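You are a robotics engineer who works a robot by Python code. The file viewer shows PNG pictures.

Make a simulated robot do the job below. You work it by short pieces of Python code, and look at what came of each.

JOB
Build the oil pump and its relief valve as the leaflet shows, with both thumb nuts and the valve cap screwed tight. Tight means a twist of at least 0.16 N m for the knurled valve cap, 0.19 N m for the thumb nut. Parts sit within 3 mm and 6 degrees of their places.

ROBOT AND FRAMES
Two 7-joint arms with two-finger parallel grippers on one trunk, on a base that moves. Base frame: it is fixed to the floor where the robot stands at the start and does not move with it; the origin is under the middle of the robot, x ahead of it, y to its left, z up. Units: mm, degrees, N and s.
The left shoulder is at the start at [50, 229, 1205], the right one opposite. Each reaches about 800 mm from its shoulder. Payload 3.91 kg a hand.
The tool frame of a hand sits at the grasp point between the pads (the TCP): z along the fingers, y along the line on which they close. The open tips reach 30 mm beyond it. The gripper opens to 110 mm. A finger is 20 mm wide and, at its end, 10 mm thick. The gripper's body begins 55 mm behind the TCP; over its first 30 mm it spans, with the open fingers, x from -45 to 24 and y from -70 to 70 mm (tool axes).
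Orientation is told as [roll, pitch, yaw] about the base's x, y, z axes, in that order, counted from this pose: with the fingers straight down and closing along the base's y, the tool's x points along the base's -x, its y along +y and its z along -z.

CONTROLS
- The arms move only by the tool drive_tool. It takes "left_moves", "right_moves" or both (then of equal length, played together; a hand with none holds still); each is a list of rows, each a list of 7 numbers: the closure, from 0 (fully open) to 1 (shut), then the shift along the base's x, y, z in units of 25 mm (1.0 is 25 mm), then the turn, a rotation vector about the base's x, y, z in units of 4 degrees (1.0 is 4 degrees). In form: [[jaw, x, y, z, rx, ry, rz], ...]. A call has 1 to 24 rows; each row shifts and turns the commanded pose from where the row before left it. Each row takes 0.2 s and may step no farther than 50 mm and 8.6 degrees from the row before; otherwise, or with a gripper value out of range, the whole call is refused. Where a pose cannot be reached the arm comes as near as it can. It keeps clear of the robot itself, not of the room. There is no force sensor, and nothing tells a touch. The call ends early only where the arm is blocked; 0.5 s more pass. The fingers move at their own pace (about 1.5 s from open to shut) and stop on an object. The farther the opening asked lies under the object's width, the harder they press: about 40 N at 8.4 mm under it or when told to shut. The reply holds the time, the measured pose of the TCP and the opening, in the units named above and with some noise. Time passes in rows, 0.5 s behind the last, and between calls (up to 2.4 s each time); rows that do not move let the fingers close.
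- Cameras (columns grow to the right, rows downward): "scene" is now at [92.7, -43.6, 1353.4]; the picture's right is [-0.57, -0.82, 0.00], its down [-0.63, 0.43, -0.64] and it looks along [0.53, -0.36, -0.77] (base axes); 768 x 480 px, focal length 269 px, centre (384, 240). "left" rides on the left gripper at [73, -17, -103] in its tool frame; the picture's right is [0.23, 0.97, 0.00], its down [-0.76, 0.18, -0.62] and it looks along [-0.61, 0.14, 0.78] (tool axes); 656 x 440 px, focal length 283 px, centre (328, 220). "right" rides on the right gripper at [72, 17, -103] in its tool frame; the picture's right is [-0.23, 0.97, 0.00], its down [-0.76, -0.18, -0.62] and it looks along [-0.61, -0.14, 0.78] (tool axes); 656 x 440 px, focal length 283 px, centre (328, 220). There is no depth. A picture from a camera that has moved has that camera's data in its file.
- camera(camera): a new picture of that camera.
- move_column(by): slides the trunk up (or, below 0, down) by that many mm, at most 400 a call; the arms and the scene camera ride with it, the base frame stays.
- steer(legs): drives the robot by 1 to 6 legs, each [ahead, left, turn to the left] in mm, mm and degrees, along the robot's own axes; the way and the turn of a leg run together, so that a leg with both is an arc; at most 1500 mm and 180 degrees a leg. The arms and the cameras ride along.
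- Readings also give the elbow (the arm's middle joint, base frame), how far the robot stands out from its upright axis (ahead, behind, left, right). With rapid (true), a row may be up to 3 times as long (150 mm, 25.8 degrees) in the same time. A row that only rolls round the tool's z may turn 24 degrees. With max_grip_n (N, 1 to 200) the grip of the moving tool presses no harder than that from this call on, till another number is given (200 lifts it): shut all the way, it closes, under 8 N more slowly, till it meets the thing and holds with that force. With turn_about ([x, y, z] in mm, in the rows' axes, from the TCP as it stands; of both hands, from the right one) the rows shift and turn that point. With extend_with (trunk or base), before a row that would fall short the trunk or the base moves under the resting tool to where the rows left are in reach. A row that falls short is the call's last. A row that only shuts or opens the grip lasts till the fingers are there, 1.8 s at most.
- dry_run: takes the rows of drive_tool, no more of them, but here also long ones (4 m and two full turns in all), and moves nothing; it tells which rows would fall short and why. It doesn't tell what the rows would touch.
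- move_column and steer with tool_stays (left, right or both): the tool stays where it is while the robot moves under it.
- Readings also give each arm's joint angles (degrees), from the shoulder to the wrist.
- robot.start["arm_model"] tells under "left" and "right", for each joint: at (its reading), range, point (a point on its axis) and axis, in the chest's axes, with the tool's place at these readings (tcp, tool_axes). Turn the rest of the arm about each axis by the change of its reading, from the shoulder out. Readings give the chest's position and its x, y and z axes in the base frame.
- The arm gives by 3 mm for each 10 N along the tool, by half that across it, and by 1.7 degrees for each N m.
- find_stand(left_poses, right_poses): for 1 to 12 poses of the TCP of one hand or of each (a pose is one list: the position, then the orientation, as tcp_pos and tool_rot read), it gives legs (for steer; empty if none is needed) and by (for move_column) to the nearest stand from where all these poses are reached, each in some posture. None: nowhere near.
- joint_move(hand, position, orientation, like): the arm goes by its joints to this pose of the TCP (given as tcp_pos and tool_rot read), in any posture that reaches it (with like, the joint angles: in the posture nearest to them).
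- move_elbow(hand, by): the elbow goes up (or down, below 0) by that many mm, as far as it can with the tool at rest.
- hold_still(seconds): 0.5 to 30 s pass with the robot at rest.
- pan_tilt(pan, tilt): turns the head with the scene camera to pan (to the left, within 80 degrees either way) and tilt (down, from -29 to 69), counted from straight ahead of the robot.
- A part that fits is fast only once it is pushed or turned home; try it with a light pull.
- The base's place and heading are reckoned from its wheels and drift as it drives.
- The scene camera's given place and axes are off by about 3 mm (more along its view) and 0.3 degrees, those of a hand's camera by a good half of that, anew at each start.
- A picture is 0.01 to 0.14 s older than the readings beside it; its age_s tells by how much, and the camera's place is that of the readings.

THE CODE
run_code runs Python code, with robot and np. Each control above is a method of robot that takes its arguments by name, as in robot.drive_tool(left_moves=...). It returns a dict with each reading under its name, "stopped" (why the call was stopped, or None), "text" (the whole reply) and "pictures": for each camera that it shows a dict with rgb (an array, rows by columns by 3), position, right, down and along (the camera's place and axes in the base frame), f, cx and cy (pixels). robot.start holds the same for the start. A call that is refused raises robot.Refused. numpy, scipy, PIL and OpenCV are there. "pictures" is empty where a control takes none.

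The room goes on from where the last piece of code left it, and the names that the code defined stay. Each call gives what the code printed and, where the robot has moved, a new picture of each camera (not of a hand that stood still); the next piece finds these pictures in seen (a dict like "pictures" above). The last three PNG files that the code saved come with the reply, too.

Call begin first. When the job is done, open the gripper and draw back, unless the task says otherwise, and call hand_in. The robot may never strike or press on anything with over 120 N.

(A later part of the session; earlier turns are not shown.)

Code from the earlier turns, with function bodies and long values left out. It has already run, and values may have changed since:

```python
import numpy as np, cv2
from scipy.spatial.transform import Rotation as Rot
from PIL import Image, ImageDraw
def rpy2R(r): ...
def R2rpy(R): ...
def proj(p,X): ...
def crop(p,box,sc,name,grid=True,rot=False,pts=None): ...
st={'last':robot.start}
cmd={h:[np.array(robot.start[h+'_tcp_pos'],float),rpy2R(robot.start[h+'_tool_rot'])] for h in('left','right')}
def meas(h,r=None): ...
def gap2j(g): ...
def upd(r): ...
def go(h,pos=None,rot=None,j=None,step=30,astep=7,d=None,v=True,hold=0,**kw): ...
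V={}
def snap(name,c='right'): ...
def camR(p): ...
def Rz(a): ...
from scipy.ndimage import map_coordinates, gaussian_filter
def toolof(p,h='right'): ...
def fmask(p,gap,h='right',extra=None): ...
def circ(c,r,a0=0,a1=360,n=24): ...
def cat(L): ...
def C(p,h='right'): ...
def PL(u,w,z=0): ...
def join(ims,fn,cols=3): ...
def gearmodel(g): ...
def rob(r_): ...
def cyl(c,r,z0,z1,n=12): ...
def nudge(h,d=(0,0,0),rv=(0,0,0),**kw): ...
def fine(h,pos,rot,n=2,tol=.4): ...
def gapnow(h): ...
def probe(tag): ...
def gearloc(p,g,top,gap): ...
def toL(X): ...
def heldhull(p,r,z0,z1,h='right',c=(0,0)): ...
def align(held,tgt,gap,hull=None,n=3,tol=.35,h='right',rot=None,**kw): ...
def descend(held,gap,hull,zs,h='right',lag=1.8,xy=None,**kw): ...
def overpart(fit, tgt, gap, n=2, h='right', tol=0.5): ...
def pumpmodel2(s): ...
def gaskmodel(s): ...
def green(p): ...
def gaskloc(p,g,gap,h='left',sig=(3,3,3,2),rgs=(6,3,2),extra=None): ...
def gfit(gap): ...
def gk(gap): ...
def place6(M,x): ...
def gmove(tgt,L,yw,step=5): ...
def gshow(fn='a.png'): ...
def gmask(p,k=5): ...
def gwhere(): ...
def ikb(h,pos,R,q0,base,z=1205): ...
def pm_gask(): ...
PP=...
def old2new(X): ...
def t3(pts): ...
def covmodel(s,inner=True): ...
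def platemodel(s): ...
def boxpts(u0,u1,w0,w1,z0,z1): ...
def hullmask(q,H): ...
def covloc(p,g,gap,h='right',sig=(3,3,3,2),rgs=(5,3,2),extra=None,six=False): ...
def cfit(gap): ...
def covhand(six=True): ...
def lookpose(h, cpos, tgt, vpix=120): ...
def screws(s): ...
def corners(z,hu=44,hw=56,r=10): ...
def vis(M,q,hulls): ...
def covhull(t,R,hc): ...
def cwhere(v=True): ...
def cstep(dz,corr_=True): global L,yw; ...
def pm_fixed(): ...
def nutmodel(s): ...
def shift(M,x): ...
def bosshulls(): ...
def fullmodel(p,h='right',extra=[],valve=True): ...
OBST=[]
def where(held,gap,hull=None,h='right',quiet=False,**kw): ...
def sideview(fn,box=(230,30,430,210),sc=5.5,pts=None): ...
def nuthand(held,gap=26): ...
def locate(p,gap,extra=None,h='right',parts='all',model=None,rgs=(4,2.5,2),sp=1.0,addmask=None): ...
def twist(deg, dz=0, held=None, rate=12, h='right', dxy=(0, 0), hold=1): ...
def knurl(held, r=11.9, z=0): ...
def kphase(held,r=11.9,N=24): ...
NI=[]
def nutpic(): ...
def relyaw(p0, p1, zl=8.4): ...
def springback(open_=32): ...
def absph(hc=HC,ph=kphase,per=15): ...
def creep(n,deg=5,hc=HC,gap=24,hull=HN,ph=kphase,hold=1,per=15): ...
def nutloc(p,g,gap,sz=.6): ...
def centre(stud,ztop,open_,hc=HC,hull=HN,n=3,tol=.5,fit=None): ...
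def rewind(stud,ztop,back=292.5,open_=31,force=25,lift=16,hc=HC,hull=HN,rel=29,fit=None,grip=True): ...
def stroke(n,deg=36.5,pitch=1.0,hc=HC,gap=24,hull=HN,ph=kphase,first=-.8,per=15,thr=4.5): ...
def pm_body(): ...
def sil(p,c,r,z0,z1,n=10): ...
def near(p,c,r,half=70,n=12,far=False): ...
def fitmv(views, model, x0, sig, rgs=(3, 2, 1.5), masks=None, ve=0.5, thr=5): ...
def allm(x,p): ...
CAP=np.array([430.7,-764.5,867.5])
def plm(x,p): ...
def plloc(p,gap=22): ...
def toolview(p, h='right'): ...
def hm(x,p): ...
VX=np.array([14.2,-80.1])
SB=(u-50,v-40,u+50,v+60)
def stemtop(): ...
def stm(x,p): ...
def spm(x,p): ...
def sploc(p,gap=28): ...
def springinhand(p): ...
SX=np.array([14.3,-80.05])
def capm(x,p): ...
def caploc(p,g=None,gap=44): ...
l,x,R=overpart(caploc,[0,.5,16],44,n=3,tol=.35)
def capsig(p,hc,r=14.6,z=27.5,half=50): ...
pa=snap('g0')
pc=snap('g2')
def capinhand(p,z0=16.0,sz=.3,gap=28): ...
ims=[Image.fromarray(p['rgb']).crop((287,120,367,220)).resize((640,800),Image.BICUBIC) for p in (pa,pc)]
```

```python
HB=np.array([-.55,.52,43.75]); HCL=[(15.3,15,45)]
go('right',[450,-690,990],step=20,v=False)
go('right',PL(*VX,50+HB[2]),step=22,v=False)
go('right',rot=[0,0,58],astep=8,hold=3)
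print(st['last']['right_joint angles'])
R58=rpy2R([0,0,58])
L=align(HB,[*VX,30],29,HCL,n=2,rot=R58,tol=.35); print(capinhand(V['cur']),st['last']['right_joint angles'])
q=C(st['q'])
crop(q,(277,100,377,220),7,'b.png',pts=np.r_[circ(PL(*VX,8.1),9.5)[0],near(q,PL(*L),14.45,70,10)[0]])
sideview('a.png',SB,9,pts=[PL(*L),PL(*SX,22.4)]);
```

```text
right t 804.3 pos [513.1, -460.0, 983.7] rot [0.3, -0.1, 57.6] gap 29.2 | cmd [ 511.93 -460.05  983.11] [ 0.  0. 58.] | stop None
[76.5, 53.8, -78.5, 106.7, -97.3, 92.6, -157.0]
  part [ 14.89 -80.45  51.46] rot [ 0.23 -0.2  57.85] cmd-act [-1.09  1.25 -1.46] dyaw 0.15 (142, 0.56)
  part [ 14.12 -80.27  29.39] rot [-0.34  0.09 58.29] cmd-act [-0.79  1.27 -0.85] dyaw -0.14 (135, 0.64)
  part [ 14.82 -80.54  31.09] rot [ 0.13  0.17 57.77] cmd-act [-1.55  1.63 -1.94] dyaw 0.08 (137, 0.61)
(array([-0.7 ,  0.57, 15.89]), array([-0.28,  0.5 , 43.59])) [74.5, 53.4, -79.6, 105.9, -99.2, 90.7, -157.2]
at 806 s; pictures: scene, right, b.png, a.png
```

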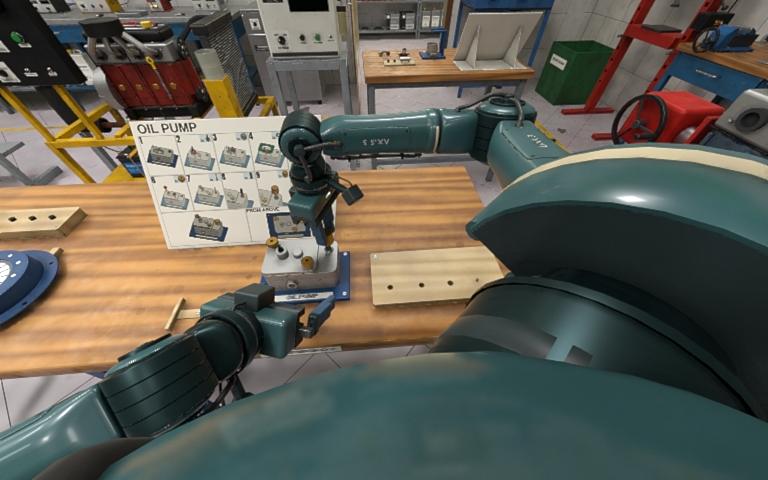

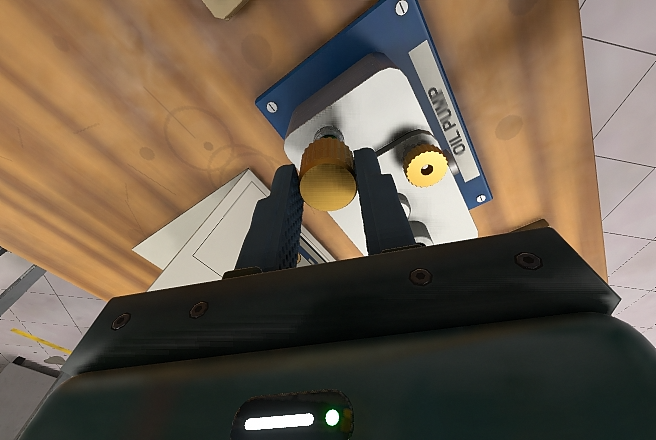

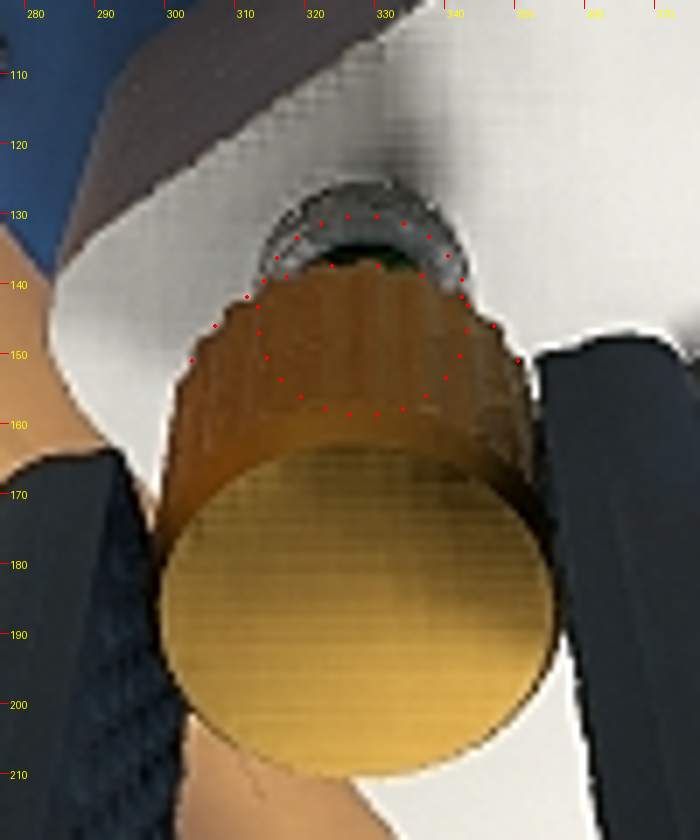

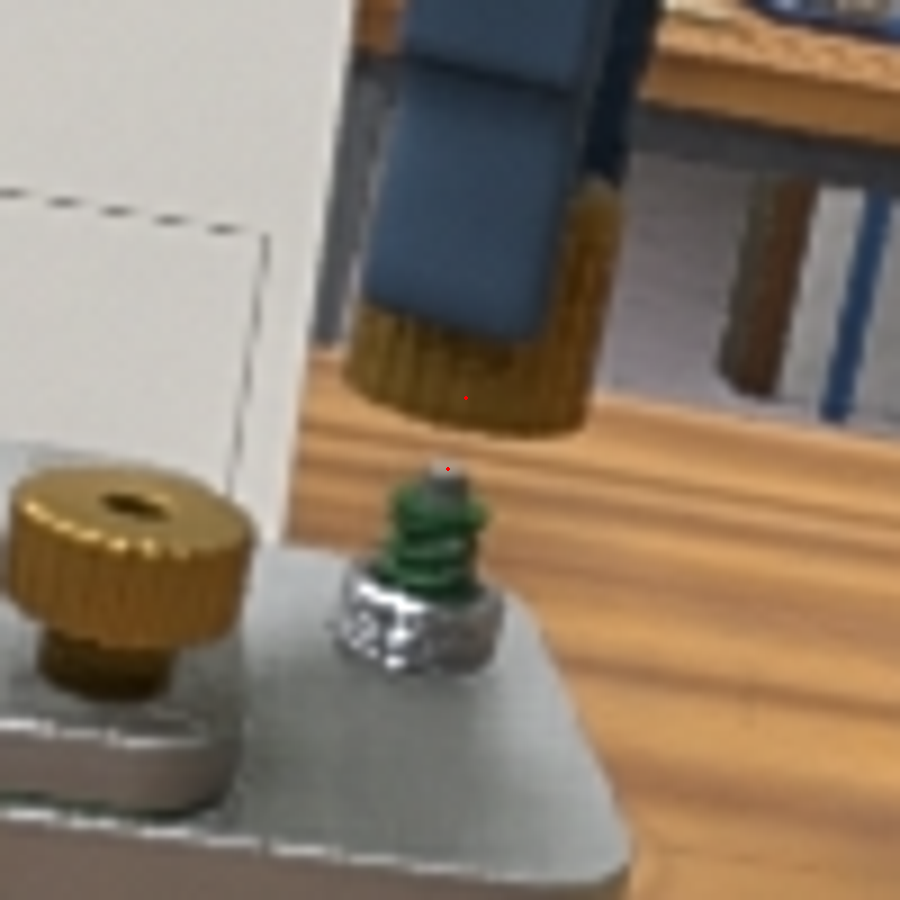

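```python
def capphase(p=None,hc=None):
    p=p or V['cur']; hc=HT if hc is None else hc
    a,g=capsig(p,hc); c=(g*np.exp(1j*24*a)).mean(); return round(float(abs(c)),1),round(float(np.degrees(np.angle(c))/24),1)
HT=np.array([-.6,.52,16.05])
def cmdz(): return toL(cmd['right'][0])[2]-HB[2]
def lower(zs,maxlag=3.2,base=-1.4,gain=.6):
    L,R=where(HB,29,HCL,quiet=True)
    for z in zs:
        e=np.r_[VX-L[:2],0]; d=Rz(PP[3])@e*gain*(np.linalg.norm(e)>.35)+[0,0,z+base-cmdz()]
        nudge('right',d,step=2,hold=1); L,R=where(HB,29,HCL,quiet=True); a,b=capinhand(V['cur'])
        print('aim %.1f got'%z,L,'lag %.2f'%(L[2]-z),'rot',R2rpy(R),'inhand',a,b[:2],capphase(),st['loc'][:2])
        if L[2]-z>maxlag: break
lower([27,24,21,18,16,14,12,10],maxlag=2.5)
sideview('a.png',SB,9);
```

```text
aim 27.0 got [ 13.81 -79.73  27.29] lag 0.29 rot [ 0.17  0.15 57.79] inhand [-0.71  0.57 15.91] [-0.25  0.64] (0.5, -6.7) (135, 0.56)
aim 24.0 got [ 13.82 -79.65  24.86] lag 0.86 rot [ 0.15  0.21 57.79] inhand [-0.72  0.58 15.93] [-0.19  0.71] (3.1, -4.7) (131, 0.64)
aim 21.0 got [ 13.74 -80.61  21.18] lag 0.18 rot [ 0.17  0.24 57.79] inhand [-0.72  0.59 15.93] [-0.35  0.35] (2.7, -5.2) (131, 0.65)
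aim 18.0 got [ 14.02 -79.42  17.83] lag -0.17 rot [ 0.18  0.26 57.8 ] inhand [-0.71  0.56 15.91] [-0.05  0.89] (2.9, -5.4) (128, 0.69)
aim 16.0 got [ 14.53 -80.44  15.58] lag -0.42 rot [ 0.14  0.2  57.79] inhand [-0.69  0.6  15.9 ] [-0.22  0.53] (1.9, -7.0) (128, 0.66)
aim 14.0 got [ 14.44 -80.82  13.83] lag -0.17 rot [ 0.14  0.23 57.78] inhand [-0.73  0.61 15.97] [-0.44  0.6 ] (2.6, -5.8) (125, 0.67)
aim 12.0 got [ 14.67 -79.89  11.61] lag -0.39 rot [ 0.16  0.18 57.79] inhand [-0.74  0.62 15.98] [-0.43  0.54] (2.7, -5.9) (123, 0.7)
aim 10.0 got [ 14.74 -80.17   9.97] lag -0.03 rot [ 0.17  0.26 57.77] inhand [-0.74  0.62 15.98] [-0.47  0.55] (2.8, -5.8) (124, 0.7)
at 812 s; pictures: scene, right, a.png
```

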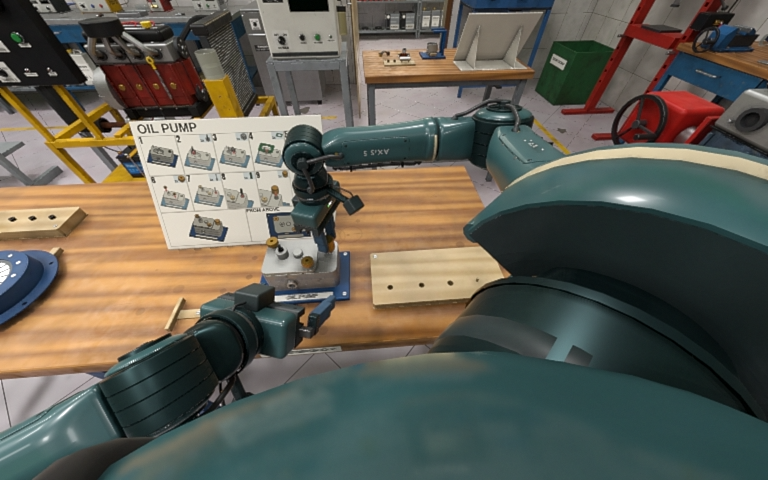

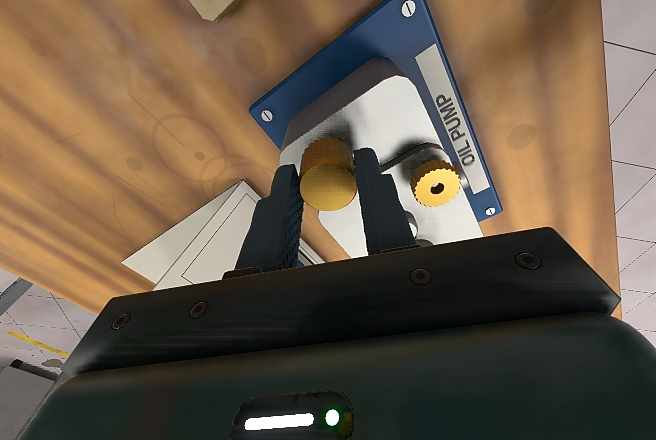

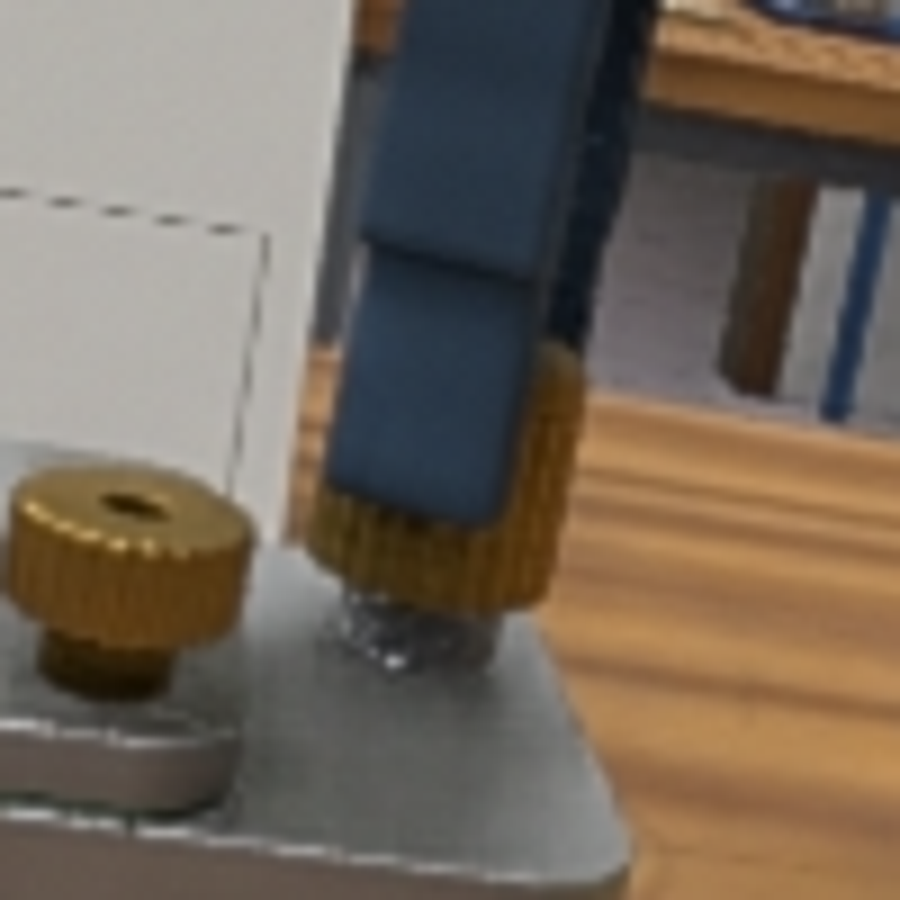

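```python
lower([8.5,7,5.5,4,2.5,1],maxlag=2.3)
sideview('a.png',SB,9);
```

```text
aim 8.5 got [ 13.57 -80.02   8.9 ] lag 0.40 rot [ 0.16  0.18 57.8 ] inhand [-0.73  0.59 15.97] [-0.46  0.54] (2.6, -5.9) (122, 0.71)
aim 7.0 got [ 13.65 -80.     7.43] lag 0.43 rot [ 0.21  0.17 57.78] inhand [-0.75  0.58 15.97] [-0.47  0.55] (3.5, -5.7) (122, 0.68)
aim 5.5 got [ 14.06 -80.45   5.48] lag -0.02 rot [ 0.14  0.21 57.78] inhand [-0.54  0.62 15.85] [-0.49  0.57] (3.9, -5.9) (119, 0.68)
aim 4.0 got [ 14.07 -80.44   5.44] lag 1.44 rot [ 0.12  0.2  57.78] inhand [-0.57  0.65 15.87] [-0.47  0.59] (3.6, -5.9) (120, 0.68)
aim 2.5 got [ 14.07 -80.42   5.41] lag 2.91 rot [ 0.1   0.21 57.74] inhand [-0.54  0.66 15.85] [-0.47  0.62] (4.2, -5.9) (119, 0.71)
at 815 s; pictures: scene, right, a.png
```

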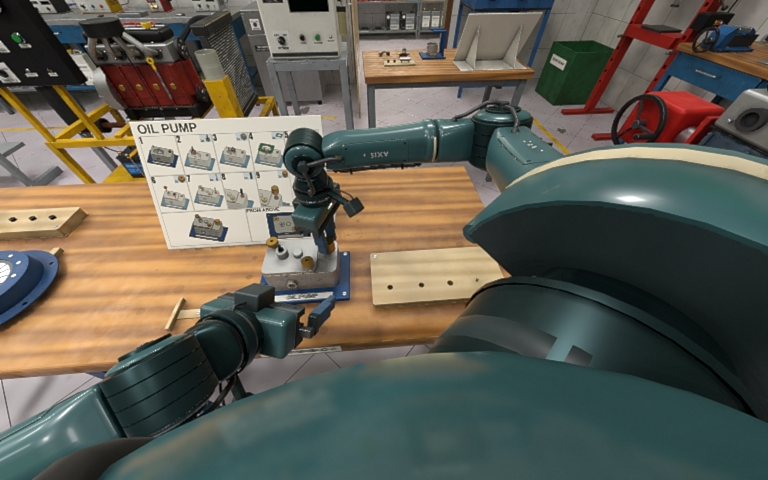

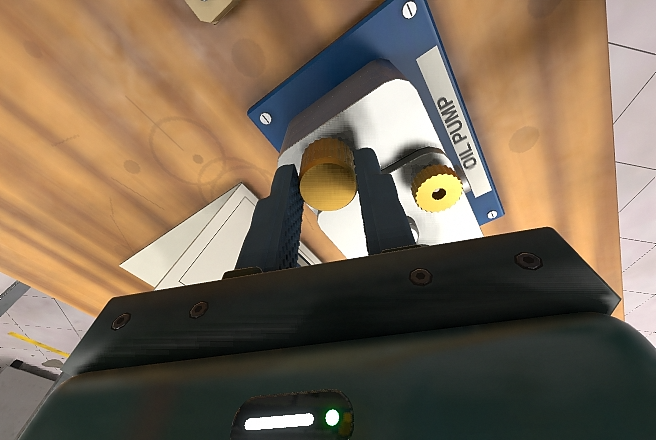

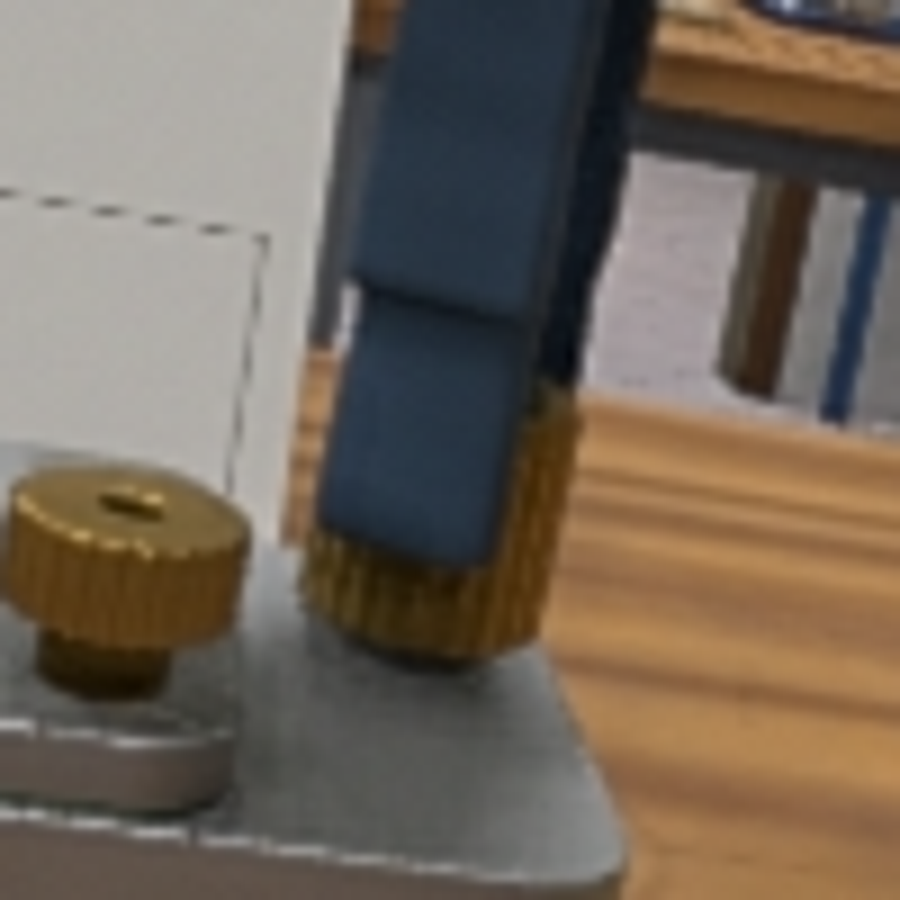

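```python
def capstroke(n,deg=36.5,pitch=1.0,thr=4.0,gap=29):
    NI.clear(); L,R=where(HB,gap,HCL,quiet=True); p0=capphase(); st['slip']=False
    pic=lambda: NI.append(Image.fromarray(V['cur']['rgb']).crop((292,128,364,216)).resize((288,352),Image.BICUBIC))
    pic(); print('start',L,p0)
    for i in range(n):
        if st['last']['right_joint angles'][6]+deg>168: break
        twist(deg,-pitch*deg/360,rate=8,hold=1); L,R=where(HB,gap,HCL,quiet=True); p1=capphase(); pic(); a,b=capinhand(V['cur'],z0=HT[2])
        print(L,'press %.1f'%(L[2]-cmdz()),'rot',R2rpy(R),'dyaw %.2f'%((R2rpy(R)[2]-R2rpy(cmd['right'][1])[2]+180)%360-180),p1,a,gapnow('right'),st['last']['right_joint angles'][5:],st['loc'][0])
        if p1[0]>1.2 and p0[0]>1.2 and abs((p1[1]-p0[1]+7.5)%15-7.5)>thr: print('SLIP'); st['slip']=True; break
        if p1[0]>1.2: p0=p1
    join(NI,'a.png',5)
capstroke(8,deg=39)
sideview('b.png',SB,7);
```

```text
start [ 14.08 -80.43   5.43] (4.0, -5.9)
[ 14.46 -79.81   4.53] press 3.5 rot [ 0.01  0.08 19.65] dyaw 0.79 (0.5, 4.7) [-0.26  0.53 15.93] 28.7 [88.0, -118.9] 156
[ 14.39 -80.31   4.56] press 3.7 rot [ -0.19  -0.09 -19.54] dyaw 0.60 (1.9, 5.6) [-0.24  0.45 15.9 ] 28.7 [89.2, -80.0] 117
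[ 14.12 -80.74   4.3 ] press 3.5 rot [ -0.2   -0.24 -58.8 ] dyaw 0.34 (0.1, -5.4) [-0.19  0.43 16.05] 28.7 [90.5, -41.3] 85
[ 13.64 -80.59   4.89] press 4.2 rot [  0.09   0.06 -97.87] dyaw 0.27 (3.6, 5.6) [-0.44  0.71 16.  ] 28.7 [91.9, -2.8] 62
[ 13.41 -80.62   4.04] press 3.5 rot [  -0.13    0.06 -136.33] dyaw 0.81 (4.9, 5.6) [-0.32  0.64 15.92] 28.7 [92.7, 36.0] 119
[ 13.13 -80.15   3.53] press 3.1 rot [  -0.2    -0.29 -175.77] dyaw 0.37 (2.2, 6.1) [-0.34  0.62 15.96] 28.7 [94.4, 74.6] 154
[ 13.12 -79.37   2.94] press 2.6 rot [ -0.09  -0.44 145.4 ] dyaw 0.54 (0.8, 6.6) [-0.37  0.54 15.91] 28.7 [96.1, 112.8] 110
[ 13.81 -79.24   3.43] press 3.2 rot [ -0.19  -0.29 105.86] dyaw 0.01 (0.9, 5.7) [-0.39  0.47 15.99] 28.7 [97.3, 151.6] 53
at 825 s; pictures: scene, right, a.png, b.png
```

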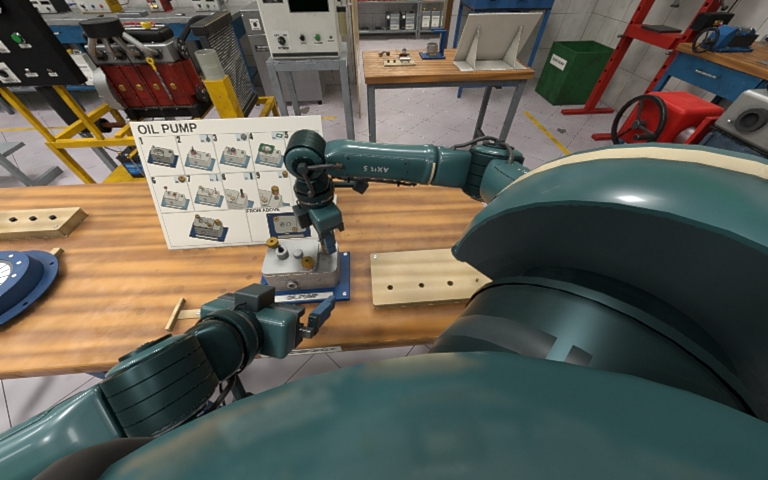

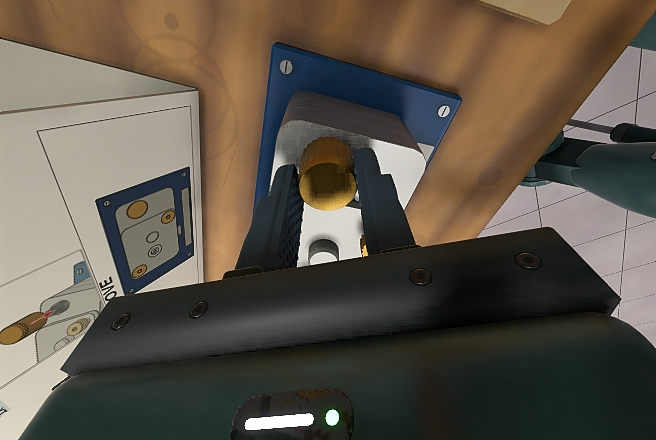

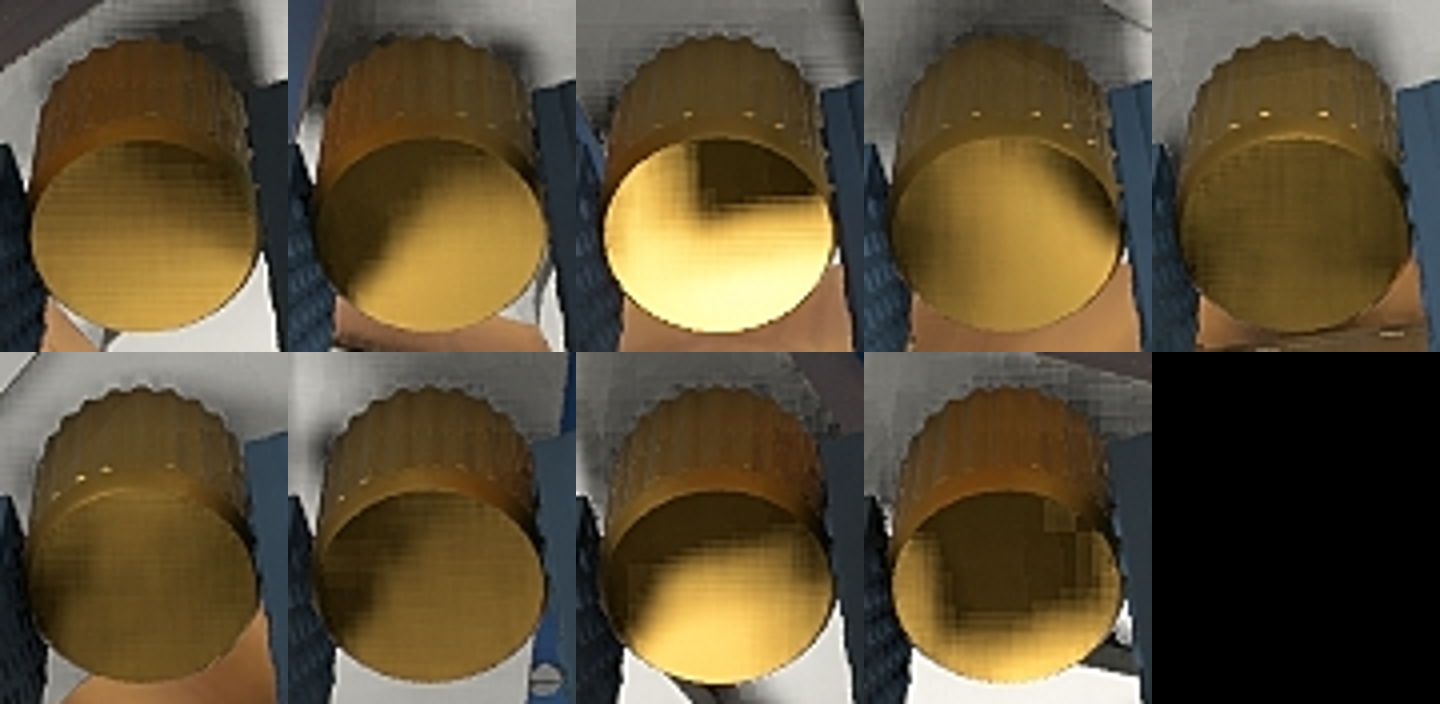

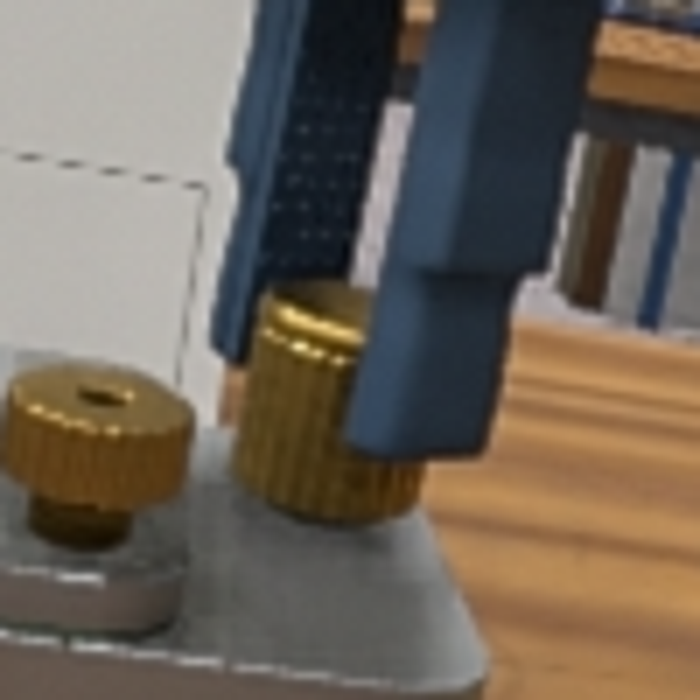

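```python
def capfit(q,g,gap,sz=.6):
    best=None
    for dx,dy in((0,0),(1.2,0),(-1.2,0),(0,1.2),(0,-1.2)):
        x=fitmv([C(q)],capm,np.array(g)+[dx,dy,0],[3,3,sz],rgs=(3,2,1.5),masks=[fmask(q,gap)],ve=0)
        sc=st['fit'][1]+30/max(st['fit'][0],1)
        if best is None or sc<best[0]: best=(sc,x,st['fit'])
    x,st['fit']=best[1:]
    if st['fit'][0]<18 or st['fit'][1]>.9: raise RuntimeError('cap not where expected %s'%(st['fit'][:2],))
    return x
nudge('right',[0,0,3.5],hold=1)
go('right',j=gap2j(37),v=False,hold=1)
nudge('right',[0,0,19],step=6,hold=1)
upd(robot.move_elbow(hand='right',by=60)); print(st['last']['right_joint angles'],meas('right')[0]-cmd['right'][0])
twist(-135,rate=20,hold=2)
st['off']=cmd['right'][0]-meas('right')[0]
HCO=[(15.3,30,66)]
L,R=where(HT,37,HCO); x=capfit(st['q'],PL(*VX,31.2),37,2); print(toL(x),st['fit'][:2])
twist(-90,rate=20,hold=2)
L,R=where(HT,37,HCO); x=capfit(st['q'],PL(*VX,31.2),37,2); print(toL(x),st['fit'][:2]); q=C(st['q'])
crop(q,(277,100,377,220),7,'a.png',pts=capm(x,q)[0])
sideview('b.png',SB,9,pts=np.r_[circ(PL(*VX,0),14.8)[0]]);
```

```text
[78.1, 53.6, -85.3, 105.8, -97.9, 87.2, 155.4] [-0.25  0.05  2.96]
  part [ 13.95 -79.96  53.43] rot [   0.19    0.08 -119.29] cmd-act [ 0.51  0.24 -3.  ] dyaw 0.15 (105, 0.57)
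[ 14.31 -79.57  33.02] (np.int64(43), np.float64(0.7107653168903408))
  part [ 14.88 -80.13  52.82] rot [  0.3   -0.   -29.22] cmd-act [-0.03  1.52 -2.38] dyaw 0.08 (116, 0.52)
[ 13.9  -80.08  32.02] (np.int64(44), np.float64(0.3011181722288086))
at 833 s; pictures: scene, right, a.png, b.png
```

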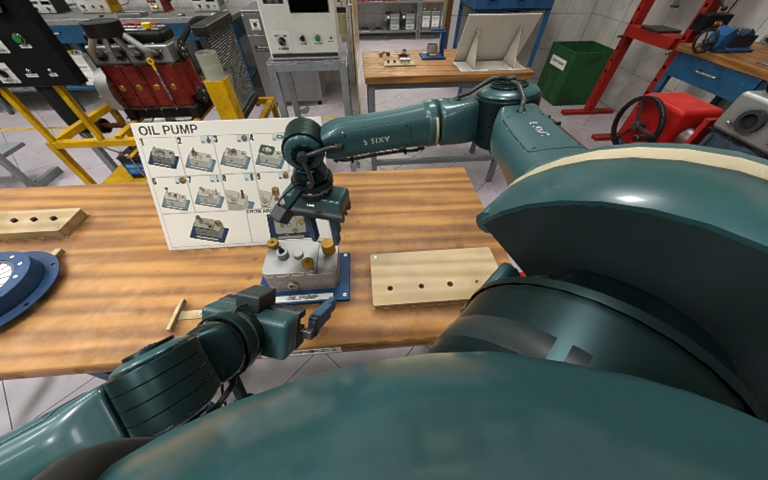

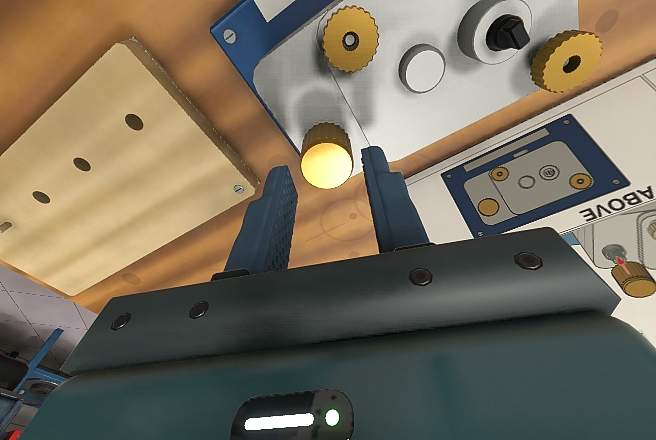

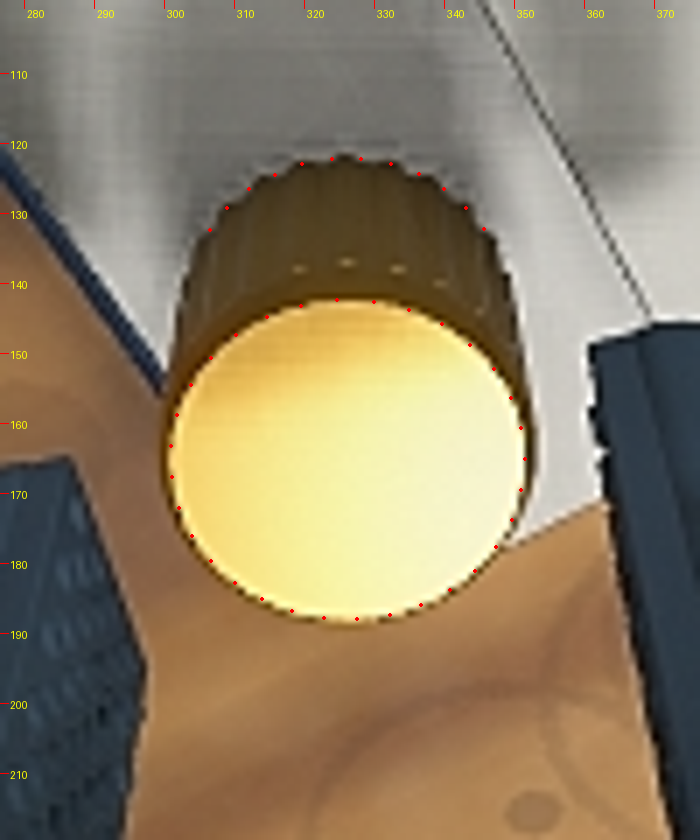

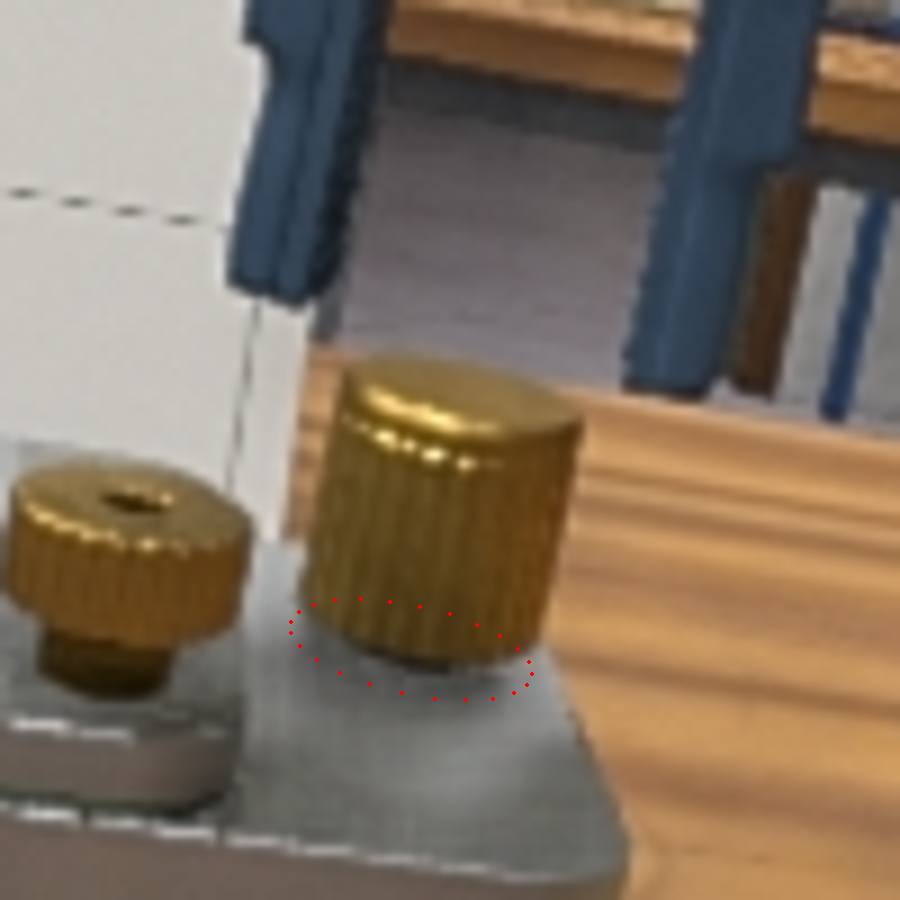

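```python
SV={}
def rimz(tag):
    p=snap('side','left'); q=C(locate(p,110,h='left',model=fullmodel(p,'left',OBST+[np.array([PL(*a) for a in cyl(VX,30,0,120)])],False),rgs=(3,2,1.5),sp=1.5),'left'); SV[tag]=q
    x=fitmv([q],lambda x,p:near(p,PL(*VX,x[0]),14.6,60,24),[st.get('rim',4.4)],[5],ve=0,rgs=(2,1.5,1.2),thr=3); st['rim']=x[0]
    return round(float(x[0]),2),int(st['fit'][0]),round(float(st['fit'][1]),2)
print('free',rimz('free1'))
twist(-90,rate=20,hold=3); print(st['last']['right_joint angles'])
L,R=where(HT,37,HCO); rv=Rot.from_matrix(rpy2R([0,0,R2rpy(R)[2]])@R.T).as_rotvec(degrees=True)
CX=np.array([14.1,-80.15]); d=np.r_[CX,32]-L; d[:2]*=.7
nudge('right',Rz(PP[3])@d*[1,1,0],rv*.6); nudge('right',[0,0,d[2]],step=4,hold=1)
HT0=np.array([-.2,.52,16.05])
centre(CX,32,37,HT0,HCL,n=2,fit=capfit)
go('right',j=1,max_grip_n=25,hold=2,v=False); print('gap',gapnow('right'),st['last']['right_joint angles'])
for dz in (0,-2.5,5,-2.5):
    if dz: nudge('right',[0,0,dz],hold=1)
    L,R=where(HB,29,HCL,quiet=True); print(dz,L,'press %.1f'%(L[2]-cmdz()),capinhand(V['cur'],sz=1)[0],capphase(),rimz('t%s'%dz))
ims=[]
for k in ('free1','t0','t5','t-2.5'):
    crop(SV[k],(SB[0]+25,SB[1]+15,SB[2]-25,SB[3]-35),7,'a.png',rot=True,grid=False); ims.append(Image.open('a.png').copy())
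join(ims,'a.png',4)
```

```text
free (3.8, 24, 0.86)
[86.2, 53.8, -94.7, 105.9, -94.0, 82.9, -159.6]
  part [ 14.9  -79.63  52.81] rot [ 0.41 -0.13 60.93] cmd-act [-1.21  1.44 -2.37] dyaw -0.07 (134, 0.69)
  centre [-0.37 -0.47 -0.01] part seen at [ 14.03 -80.31  32.11]
  centre [-0.3  -0.46 -0.12] part seen at [ 14.04 -80.31  32.12]
  centre [-0.01  0.55  0.42] part seen at [ 14.07 -80.34  32.13]
gap 29.5 [84.0, 53.2, -95.8, 105.4, -96.5, 81.2, -159.0]
0 [ 14.1  -80.64   3.6 ] press 1.8 [-0.68  0.7  15.06] (1.8, 0.8) (3.43, 24, 0.81)
-2.5 [ 14.1  -80.66   3.61] press 4.3 [-0.68  0.69 15.06] (1.7, 0.7) (3.25, 23, 0.85)
5 [ 14.1  -80.73   3.67] press -0.6 [-0.69  0.72 15.05] (1.8, 1.9) (3.65, 24, 0.83)
-2.5 [ 14.11 -80.64   3.6 ] press 1.8 [-0.69  0.66 15.08] (1.8, 0.6) (3.37, 24, 0.78)
at 841 s; pictures: scene, right, a.png
```

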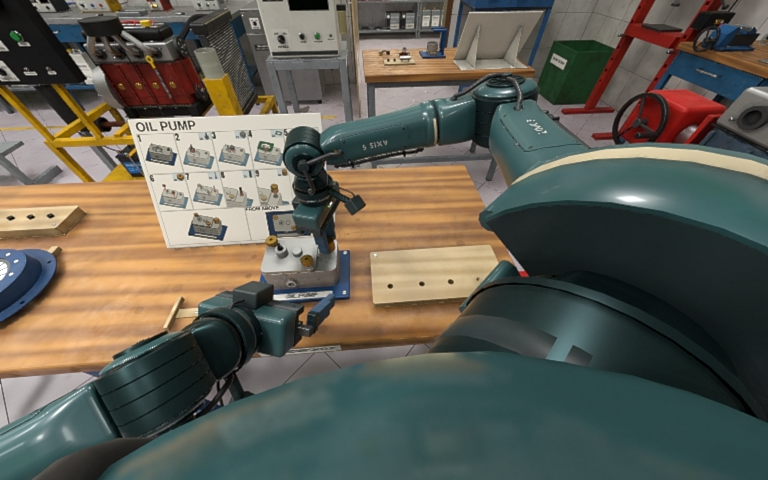

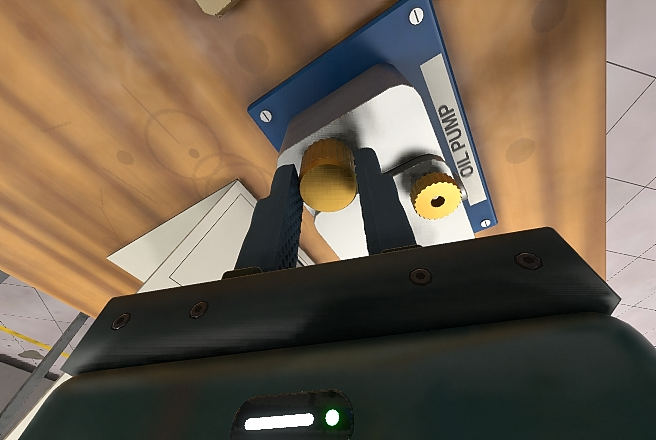

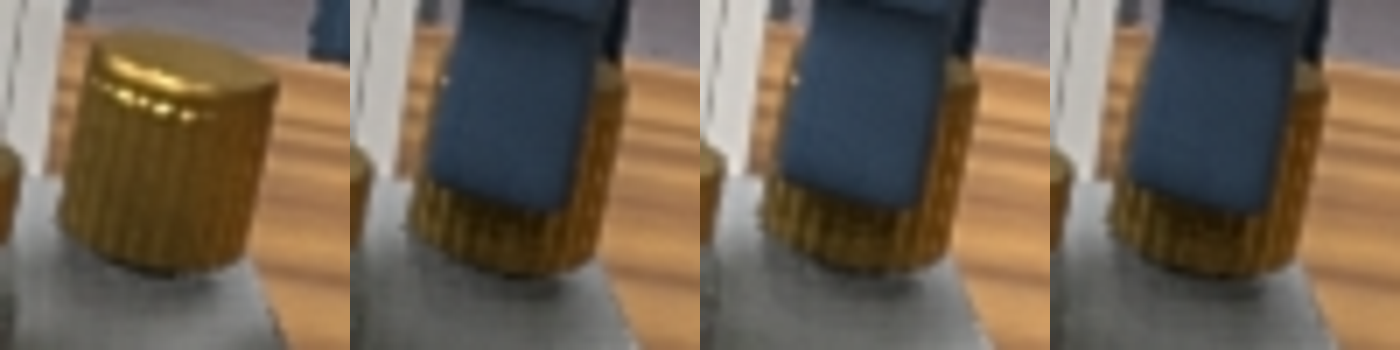

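```python
HT=np.array([-.5,.55,15.3]); HB=HT+[0,0,27.7]
nudge('right',[0,0,-1.6],hold=1)
capstroke(8,deg=39,pitch=1.3,thr=5.5)
print(rimz('s2'))
sideview('b.png',SB,7);
```

```text
start [ 14.05 -80.69   4.37] (1.9, 4.9)
[ 13.58 -80.4    4.17] press 3.4 rot [-0.05 -0.   22.56] dyaw 0.70 (0.4, 5.9) [-0.89  0.68 15.33] 29.5 [82.0, -120.0] 148
[ 13.51 -80.14   4.02] press 3.3 rot [ -0.1   -0.17 -16.81] dyaw 0.34 (5.7, 5.5) [-0.89  0.55 15.34] 29.5 [82.2, -81.3] 123
[ 13.71 -79.73   3.89] press 3.4 rot [  0.03   0.   -56.34] dyaw -0.20 (0.3, 6.1) [-0.79  0.66 15.39] 29.5 [82.4, -42.2] 96
[ 13.73 -79.45   4.04] press 3.7 rot [  0.24   0.41 -95.22] dyaw -0.07 (3.1, 5.3) [-0.91  0.75 15.24] 29.5 [83.3, -3.4] 59
[ 14.29 -79.67   3.37] press 3.1 rot [  -0.07    0.62 -133.92] dyaw 0.22 (3.9, 4.7) [-0.6   0.53 15.16] 29.5 [83.7, 35.3] 119
[ 14.14 -79.86   2.8 ] press 2.7 rot [  -0.4     0.08 -173.07] dyaw 0.07 (4.0, 4.2) [-0.78  0.65 15.18] 29.5 [85.1, 74.1] 159
[ 14.06 -79.73   2.11] press 2.1 rot [ -0.53   0.01 147.69] dyaw -0.17 (2.6, 5.2) [-0.74  0.53 15.2 ] 29.5 [85.6, 113.5] 117
[ 14.37 -79.94   2.46] press 2.6 rot [ -0.47   0.07 108.91] dyaw 0.05 (4.0, 4.4) [-0.71  0.51 15.18] 29.5 [86.3, 152.1] 51
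(2.88, 24, 0.3)
at 853 s; pictures: scene, right, a.png, b.png
```

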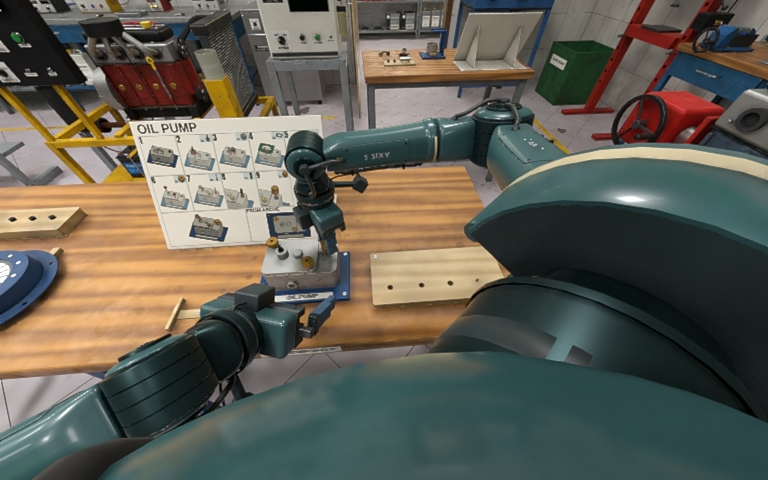

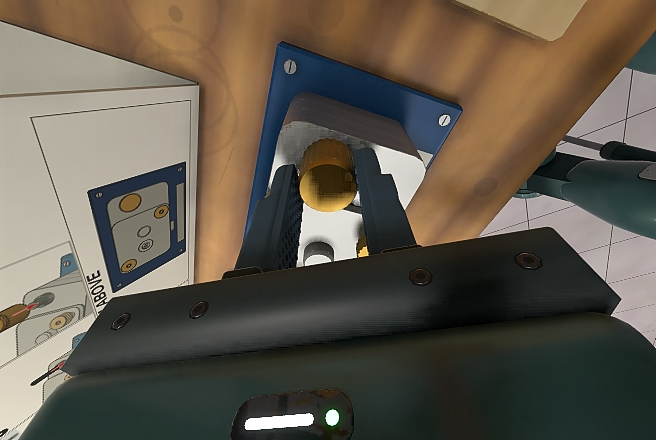

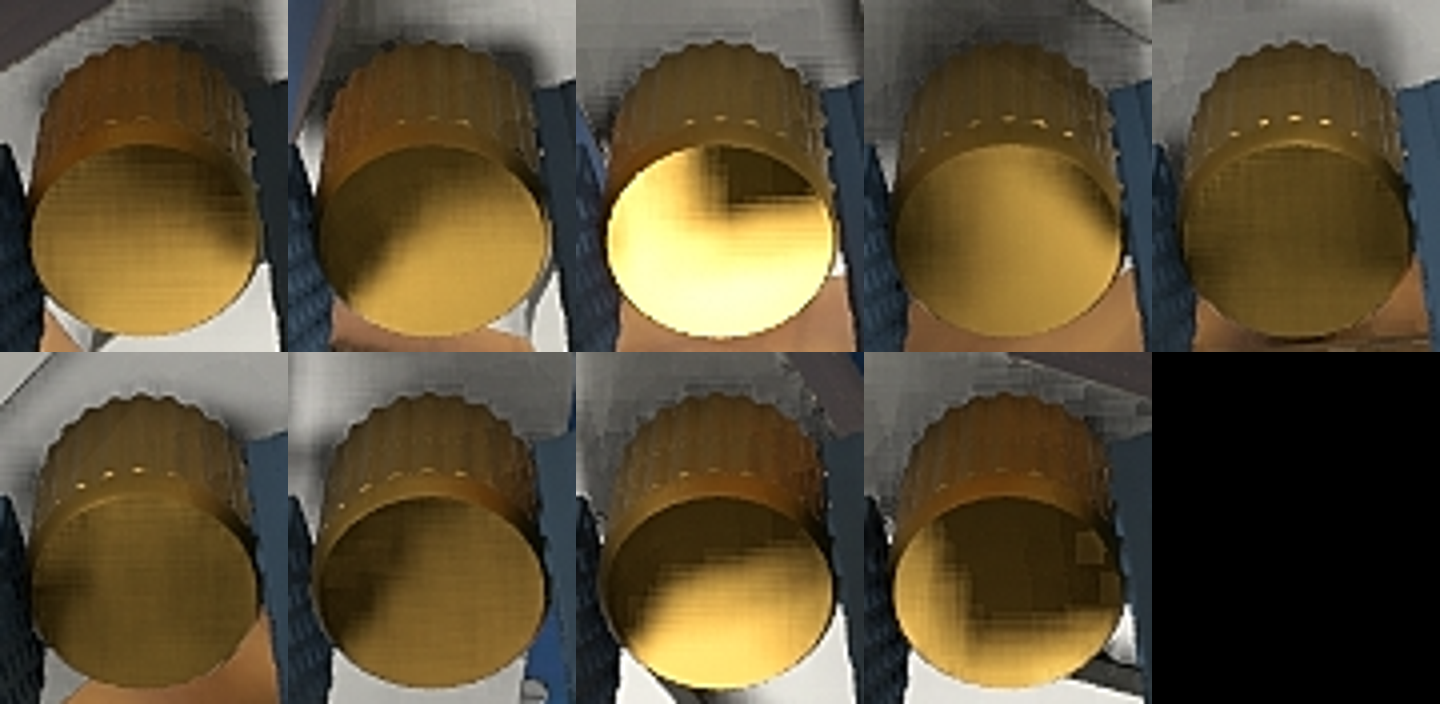

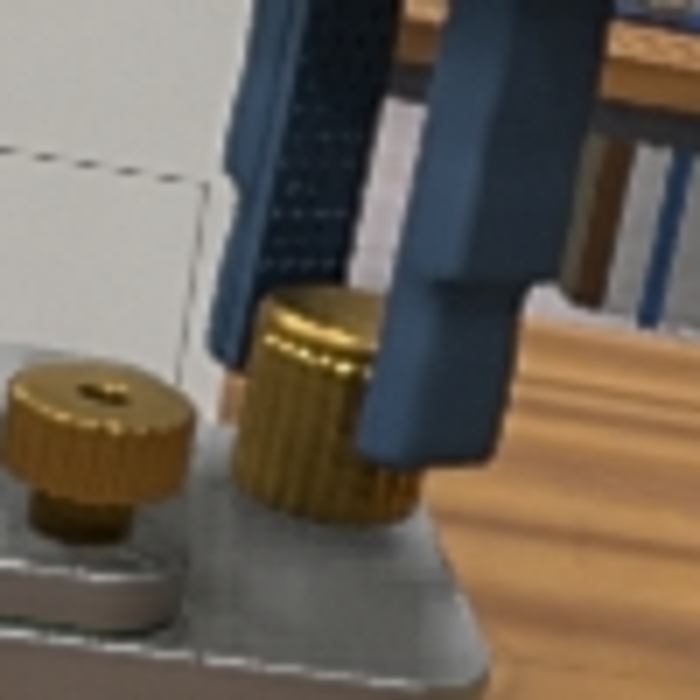

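```python
def caprewind(ztop,back=315,force=25,unload=1.2):
    global HT,HB
    if unload: nudge('right',[0,0,unload],hold=1)
    go('right',j=gap2j(37),v=False,hold=1)
    nudge('right',[0,0,19],step=6,hold=1)
    if st['last']['right_joint angles'][5]>97: upd(robot.move_elbow(hand='right',by=50))
    while st['last']['right_joint angles'][6]-back<-167: back-=22.5
    if back>0: twist(-back,rate=20,hold=3)
    st['off']=cmd['right'][0]-meas('right')[0]
    L,R=where(HT0,37,HCO); x=toL(capfit(st['q'],PL(*CX,ztop),37,2)); print('cap top',x,st['fit'][:2],'rim',rimz('free'))
    rv=Rot.from_matrix(rpy2R([0,0,R2rpy(R)[2]])@R.T).as_rotvec(degrees=True)
    d=np.r_[CX,ztop+.5]-L; d[:2]*=.7
    assert np.linalg.norm(d[:2])<3
    nudge('right',Rz(PP[3])@d*[1,1,0],rv*.6); nudge('right',[0,0,d[2]],step=4,hold=1)
    centre(CX,ztop+.3,37,HT0,HCL,n=2,fit=capfit)
    go('right',j=1,max_grip_n=force,hold=2,v=False); print('gap',gapnow('right'),st['last']['right_joint angles'])
    p=snap('cur'); a,b=capinhand(p,sz=1.5); HT=np.r_[b[:2],a[2]]; HB=HT+[0,0,27.7]; print('HT',HT)
caprewind(31.0)
nudge('right',[0,0,-1.5],hold=1)
capstroke(8,deg=39,pitch=1.2,thr=4.5)
print(rimz('s3'))
sideview('b.png',SB,7);
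```

```text
part [ 14.   -80.8   50.03] rot [ 0.07 -0.01 63.76] cmd-act [-1.4   1.13 -3.06] dyaw 0.1 (127, 0.67)
cap top [ 13.96 -80.99  32.37] (np.int64(40), np.float64(0.6159801734393564)) rim (2.75, 24, 0.36)
  centre [ 0.16 -0.02 -0.92] part seen at [ 13.92 -80.54  31.31]
gap 28.9 [80.0, 53.3, -92.1, 105.0, -98.5, 81.9, -162.5]
HT [-0.24  0.71 16.47]
start [ 13.9  -80.51   3.41] (6.2, 3.2)
[ 13.58 -80.23   3.18] press 4.5 rot [ 0.   -0.04 25.7 ] dyaw 0.84 (1.0, 3.4) [-0.39  0.67 16.54] 28.9 [83.0, -123.7] 151
[ 13.51 -79.98   2.96] press 4.4 rot [ -0.1   -0.13 -13.73] dyaw 0.41 (6.0, 3.2) [-0.34  0.55 16.55] 28.9 [83.2, -84.3] 123
[ 13.72 -79.95   2.68] press 4.2 rot [ -0.2   -0.25 -52.81] dyaw 0.33 (1.1, 3.5) [-0.28  0.68 16.62] 28.9 [84.3, -45.5] 88
[ 13.84 -79.69   2.97] press 4.7 rot [  0.24   0.06 -92.02] dyaw 0.12 (6.8, 3.3) [-0.37  0.56 16.57] 28.9 [84.5, -6.8] 57
[ 14.35 -79.82   2.65] press 4.5 rot [  -0.09    0.38 -131.01] dyaw 0.13 (10.3, 3.0) [-0.41  0.68 16.53] 28.9 [85.7, 31.9] 115
[ 14.31 -80.02   2.15] press 4.1 rot [  -0.13    0.1  -170.27] dyaw -0.13 (7.3, 3.1) [-0.35  0.74 16.48] 28.9 [86.3, 71.3] 155
[ 14.06 -80.05   1.25] press 3.3 rot [ -0.21   0.09 151.02] dyaw 0.16 (3.0, 3.0) [-0.32  0.7  16.45] 28.9 [87.0, 109.9] 114
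[ 14.19 -80.08   1.45] press 3.7 rot [ -0.42   0.23 111.78] dyaw -0.07 (4.4, 3.0) [-0.32  0.6  16.4 ] 28.9 [88.4, 148.8] 53
(1.7, 24, 0.24)
at 873 s; pictures: scene, a.png, b.png
```

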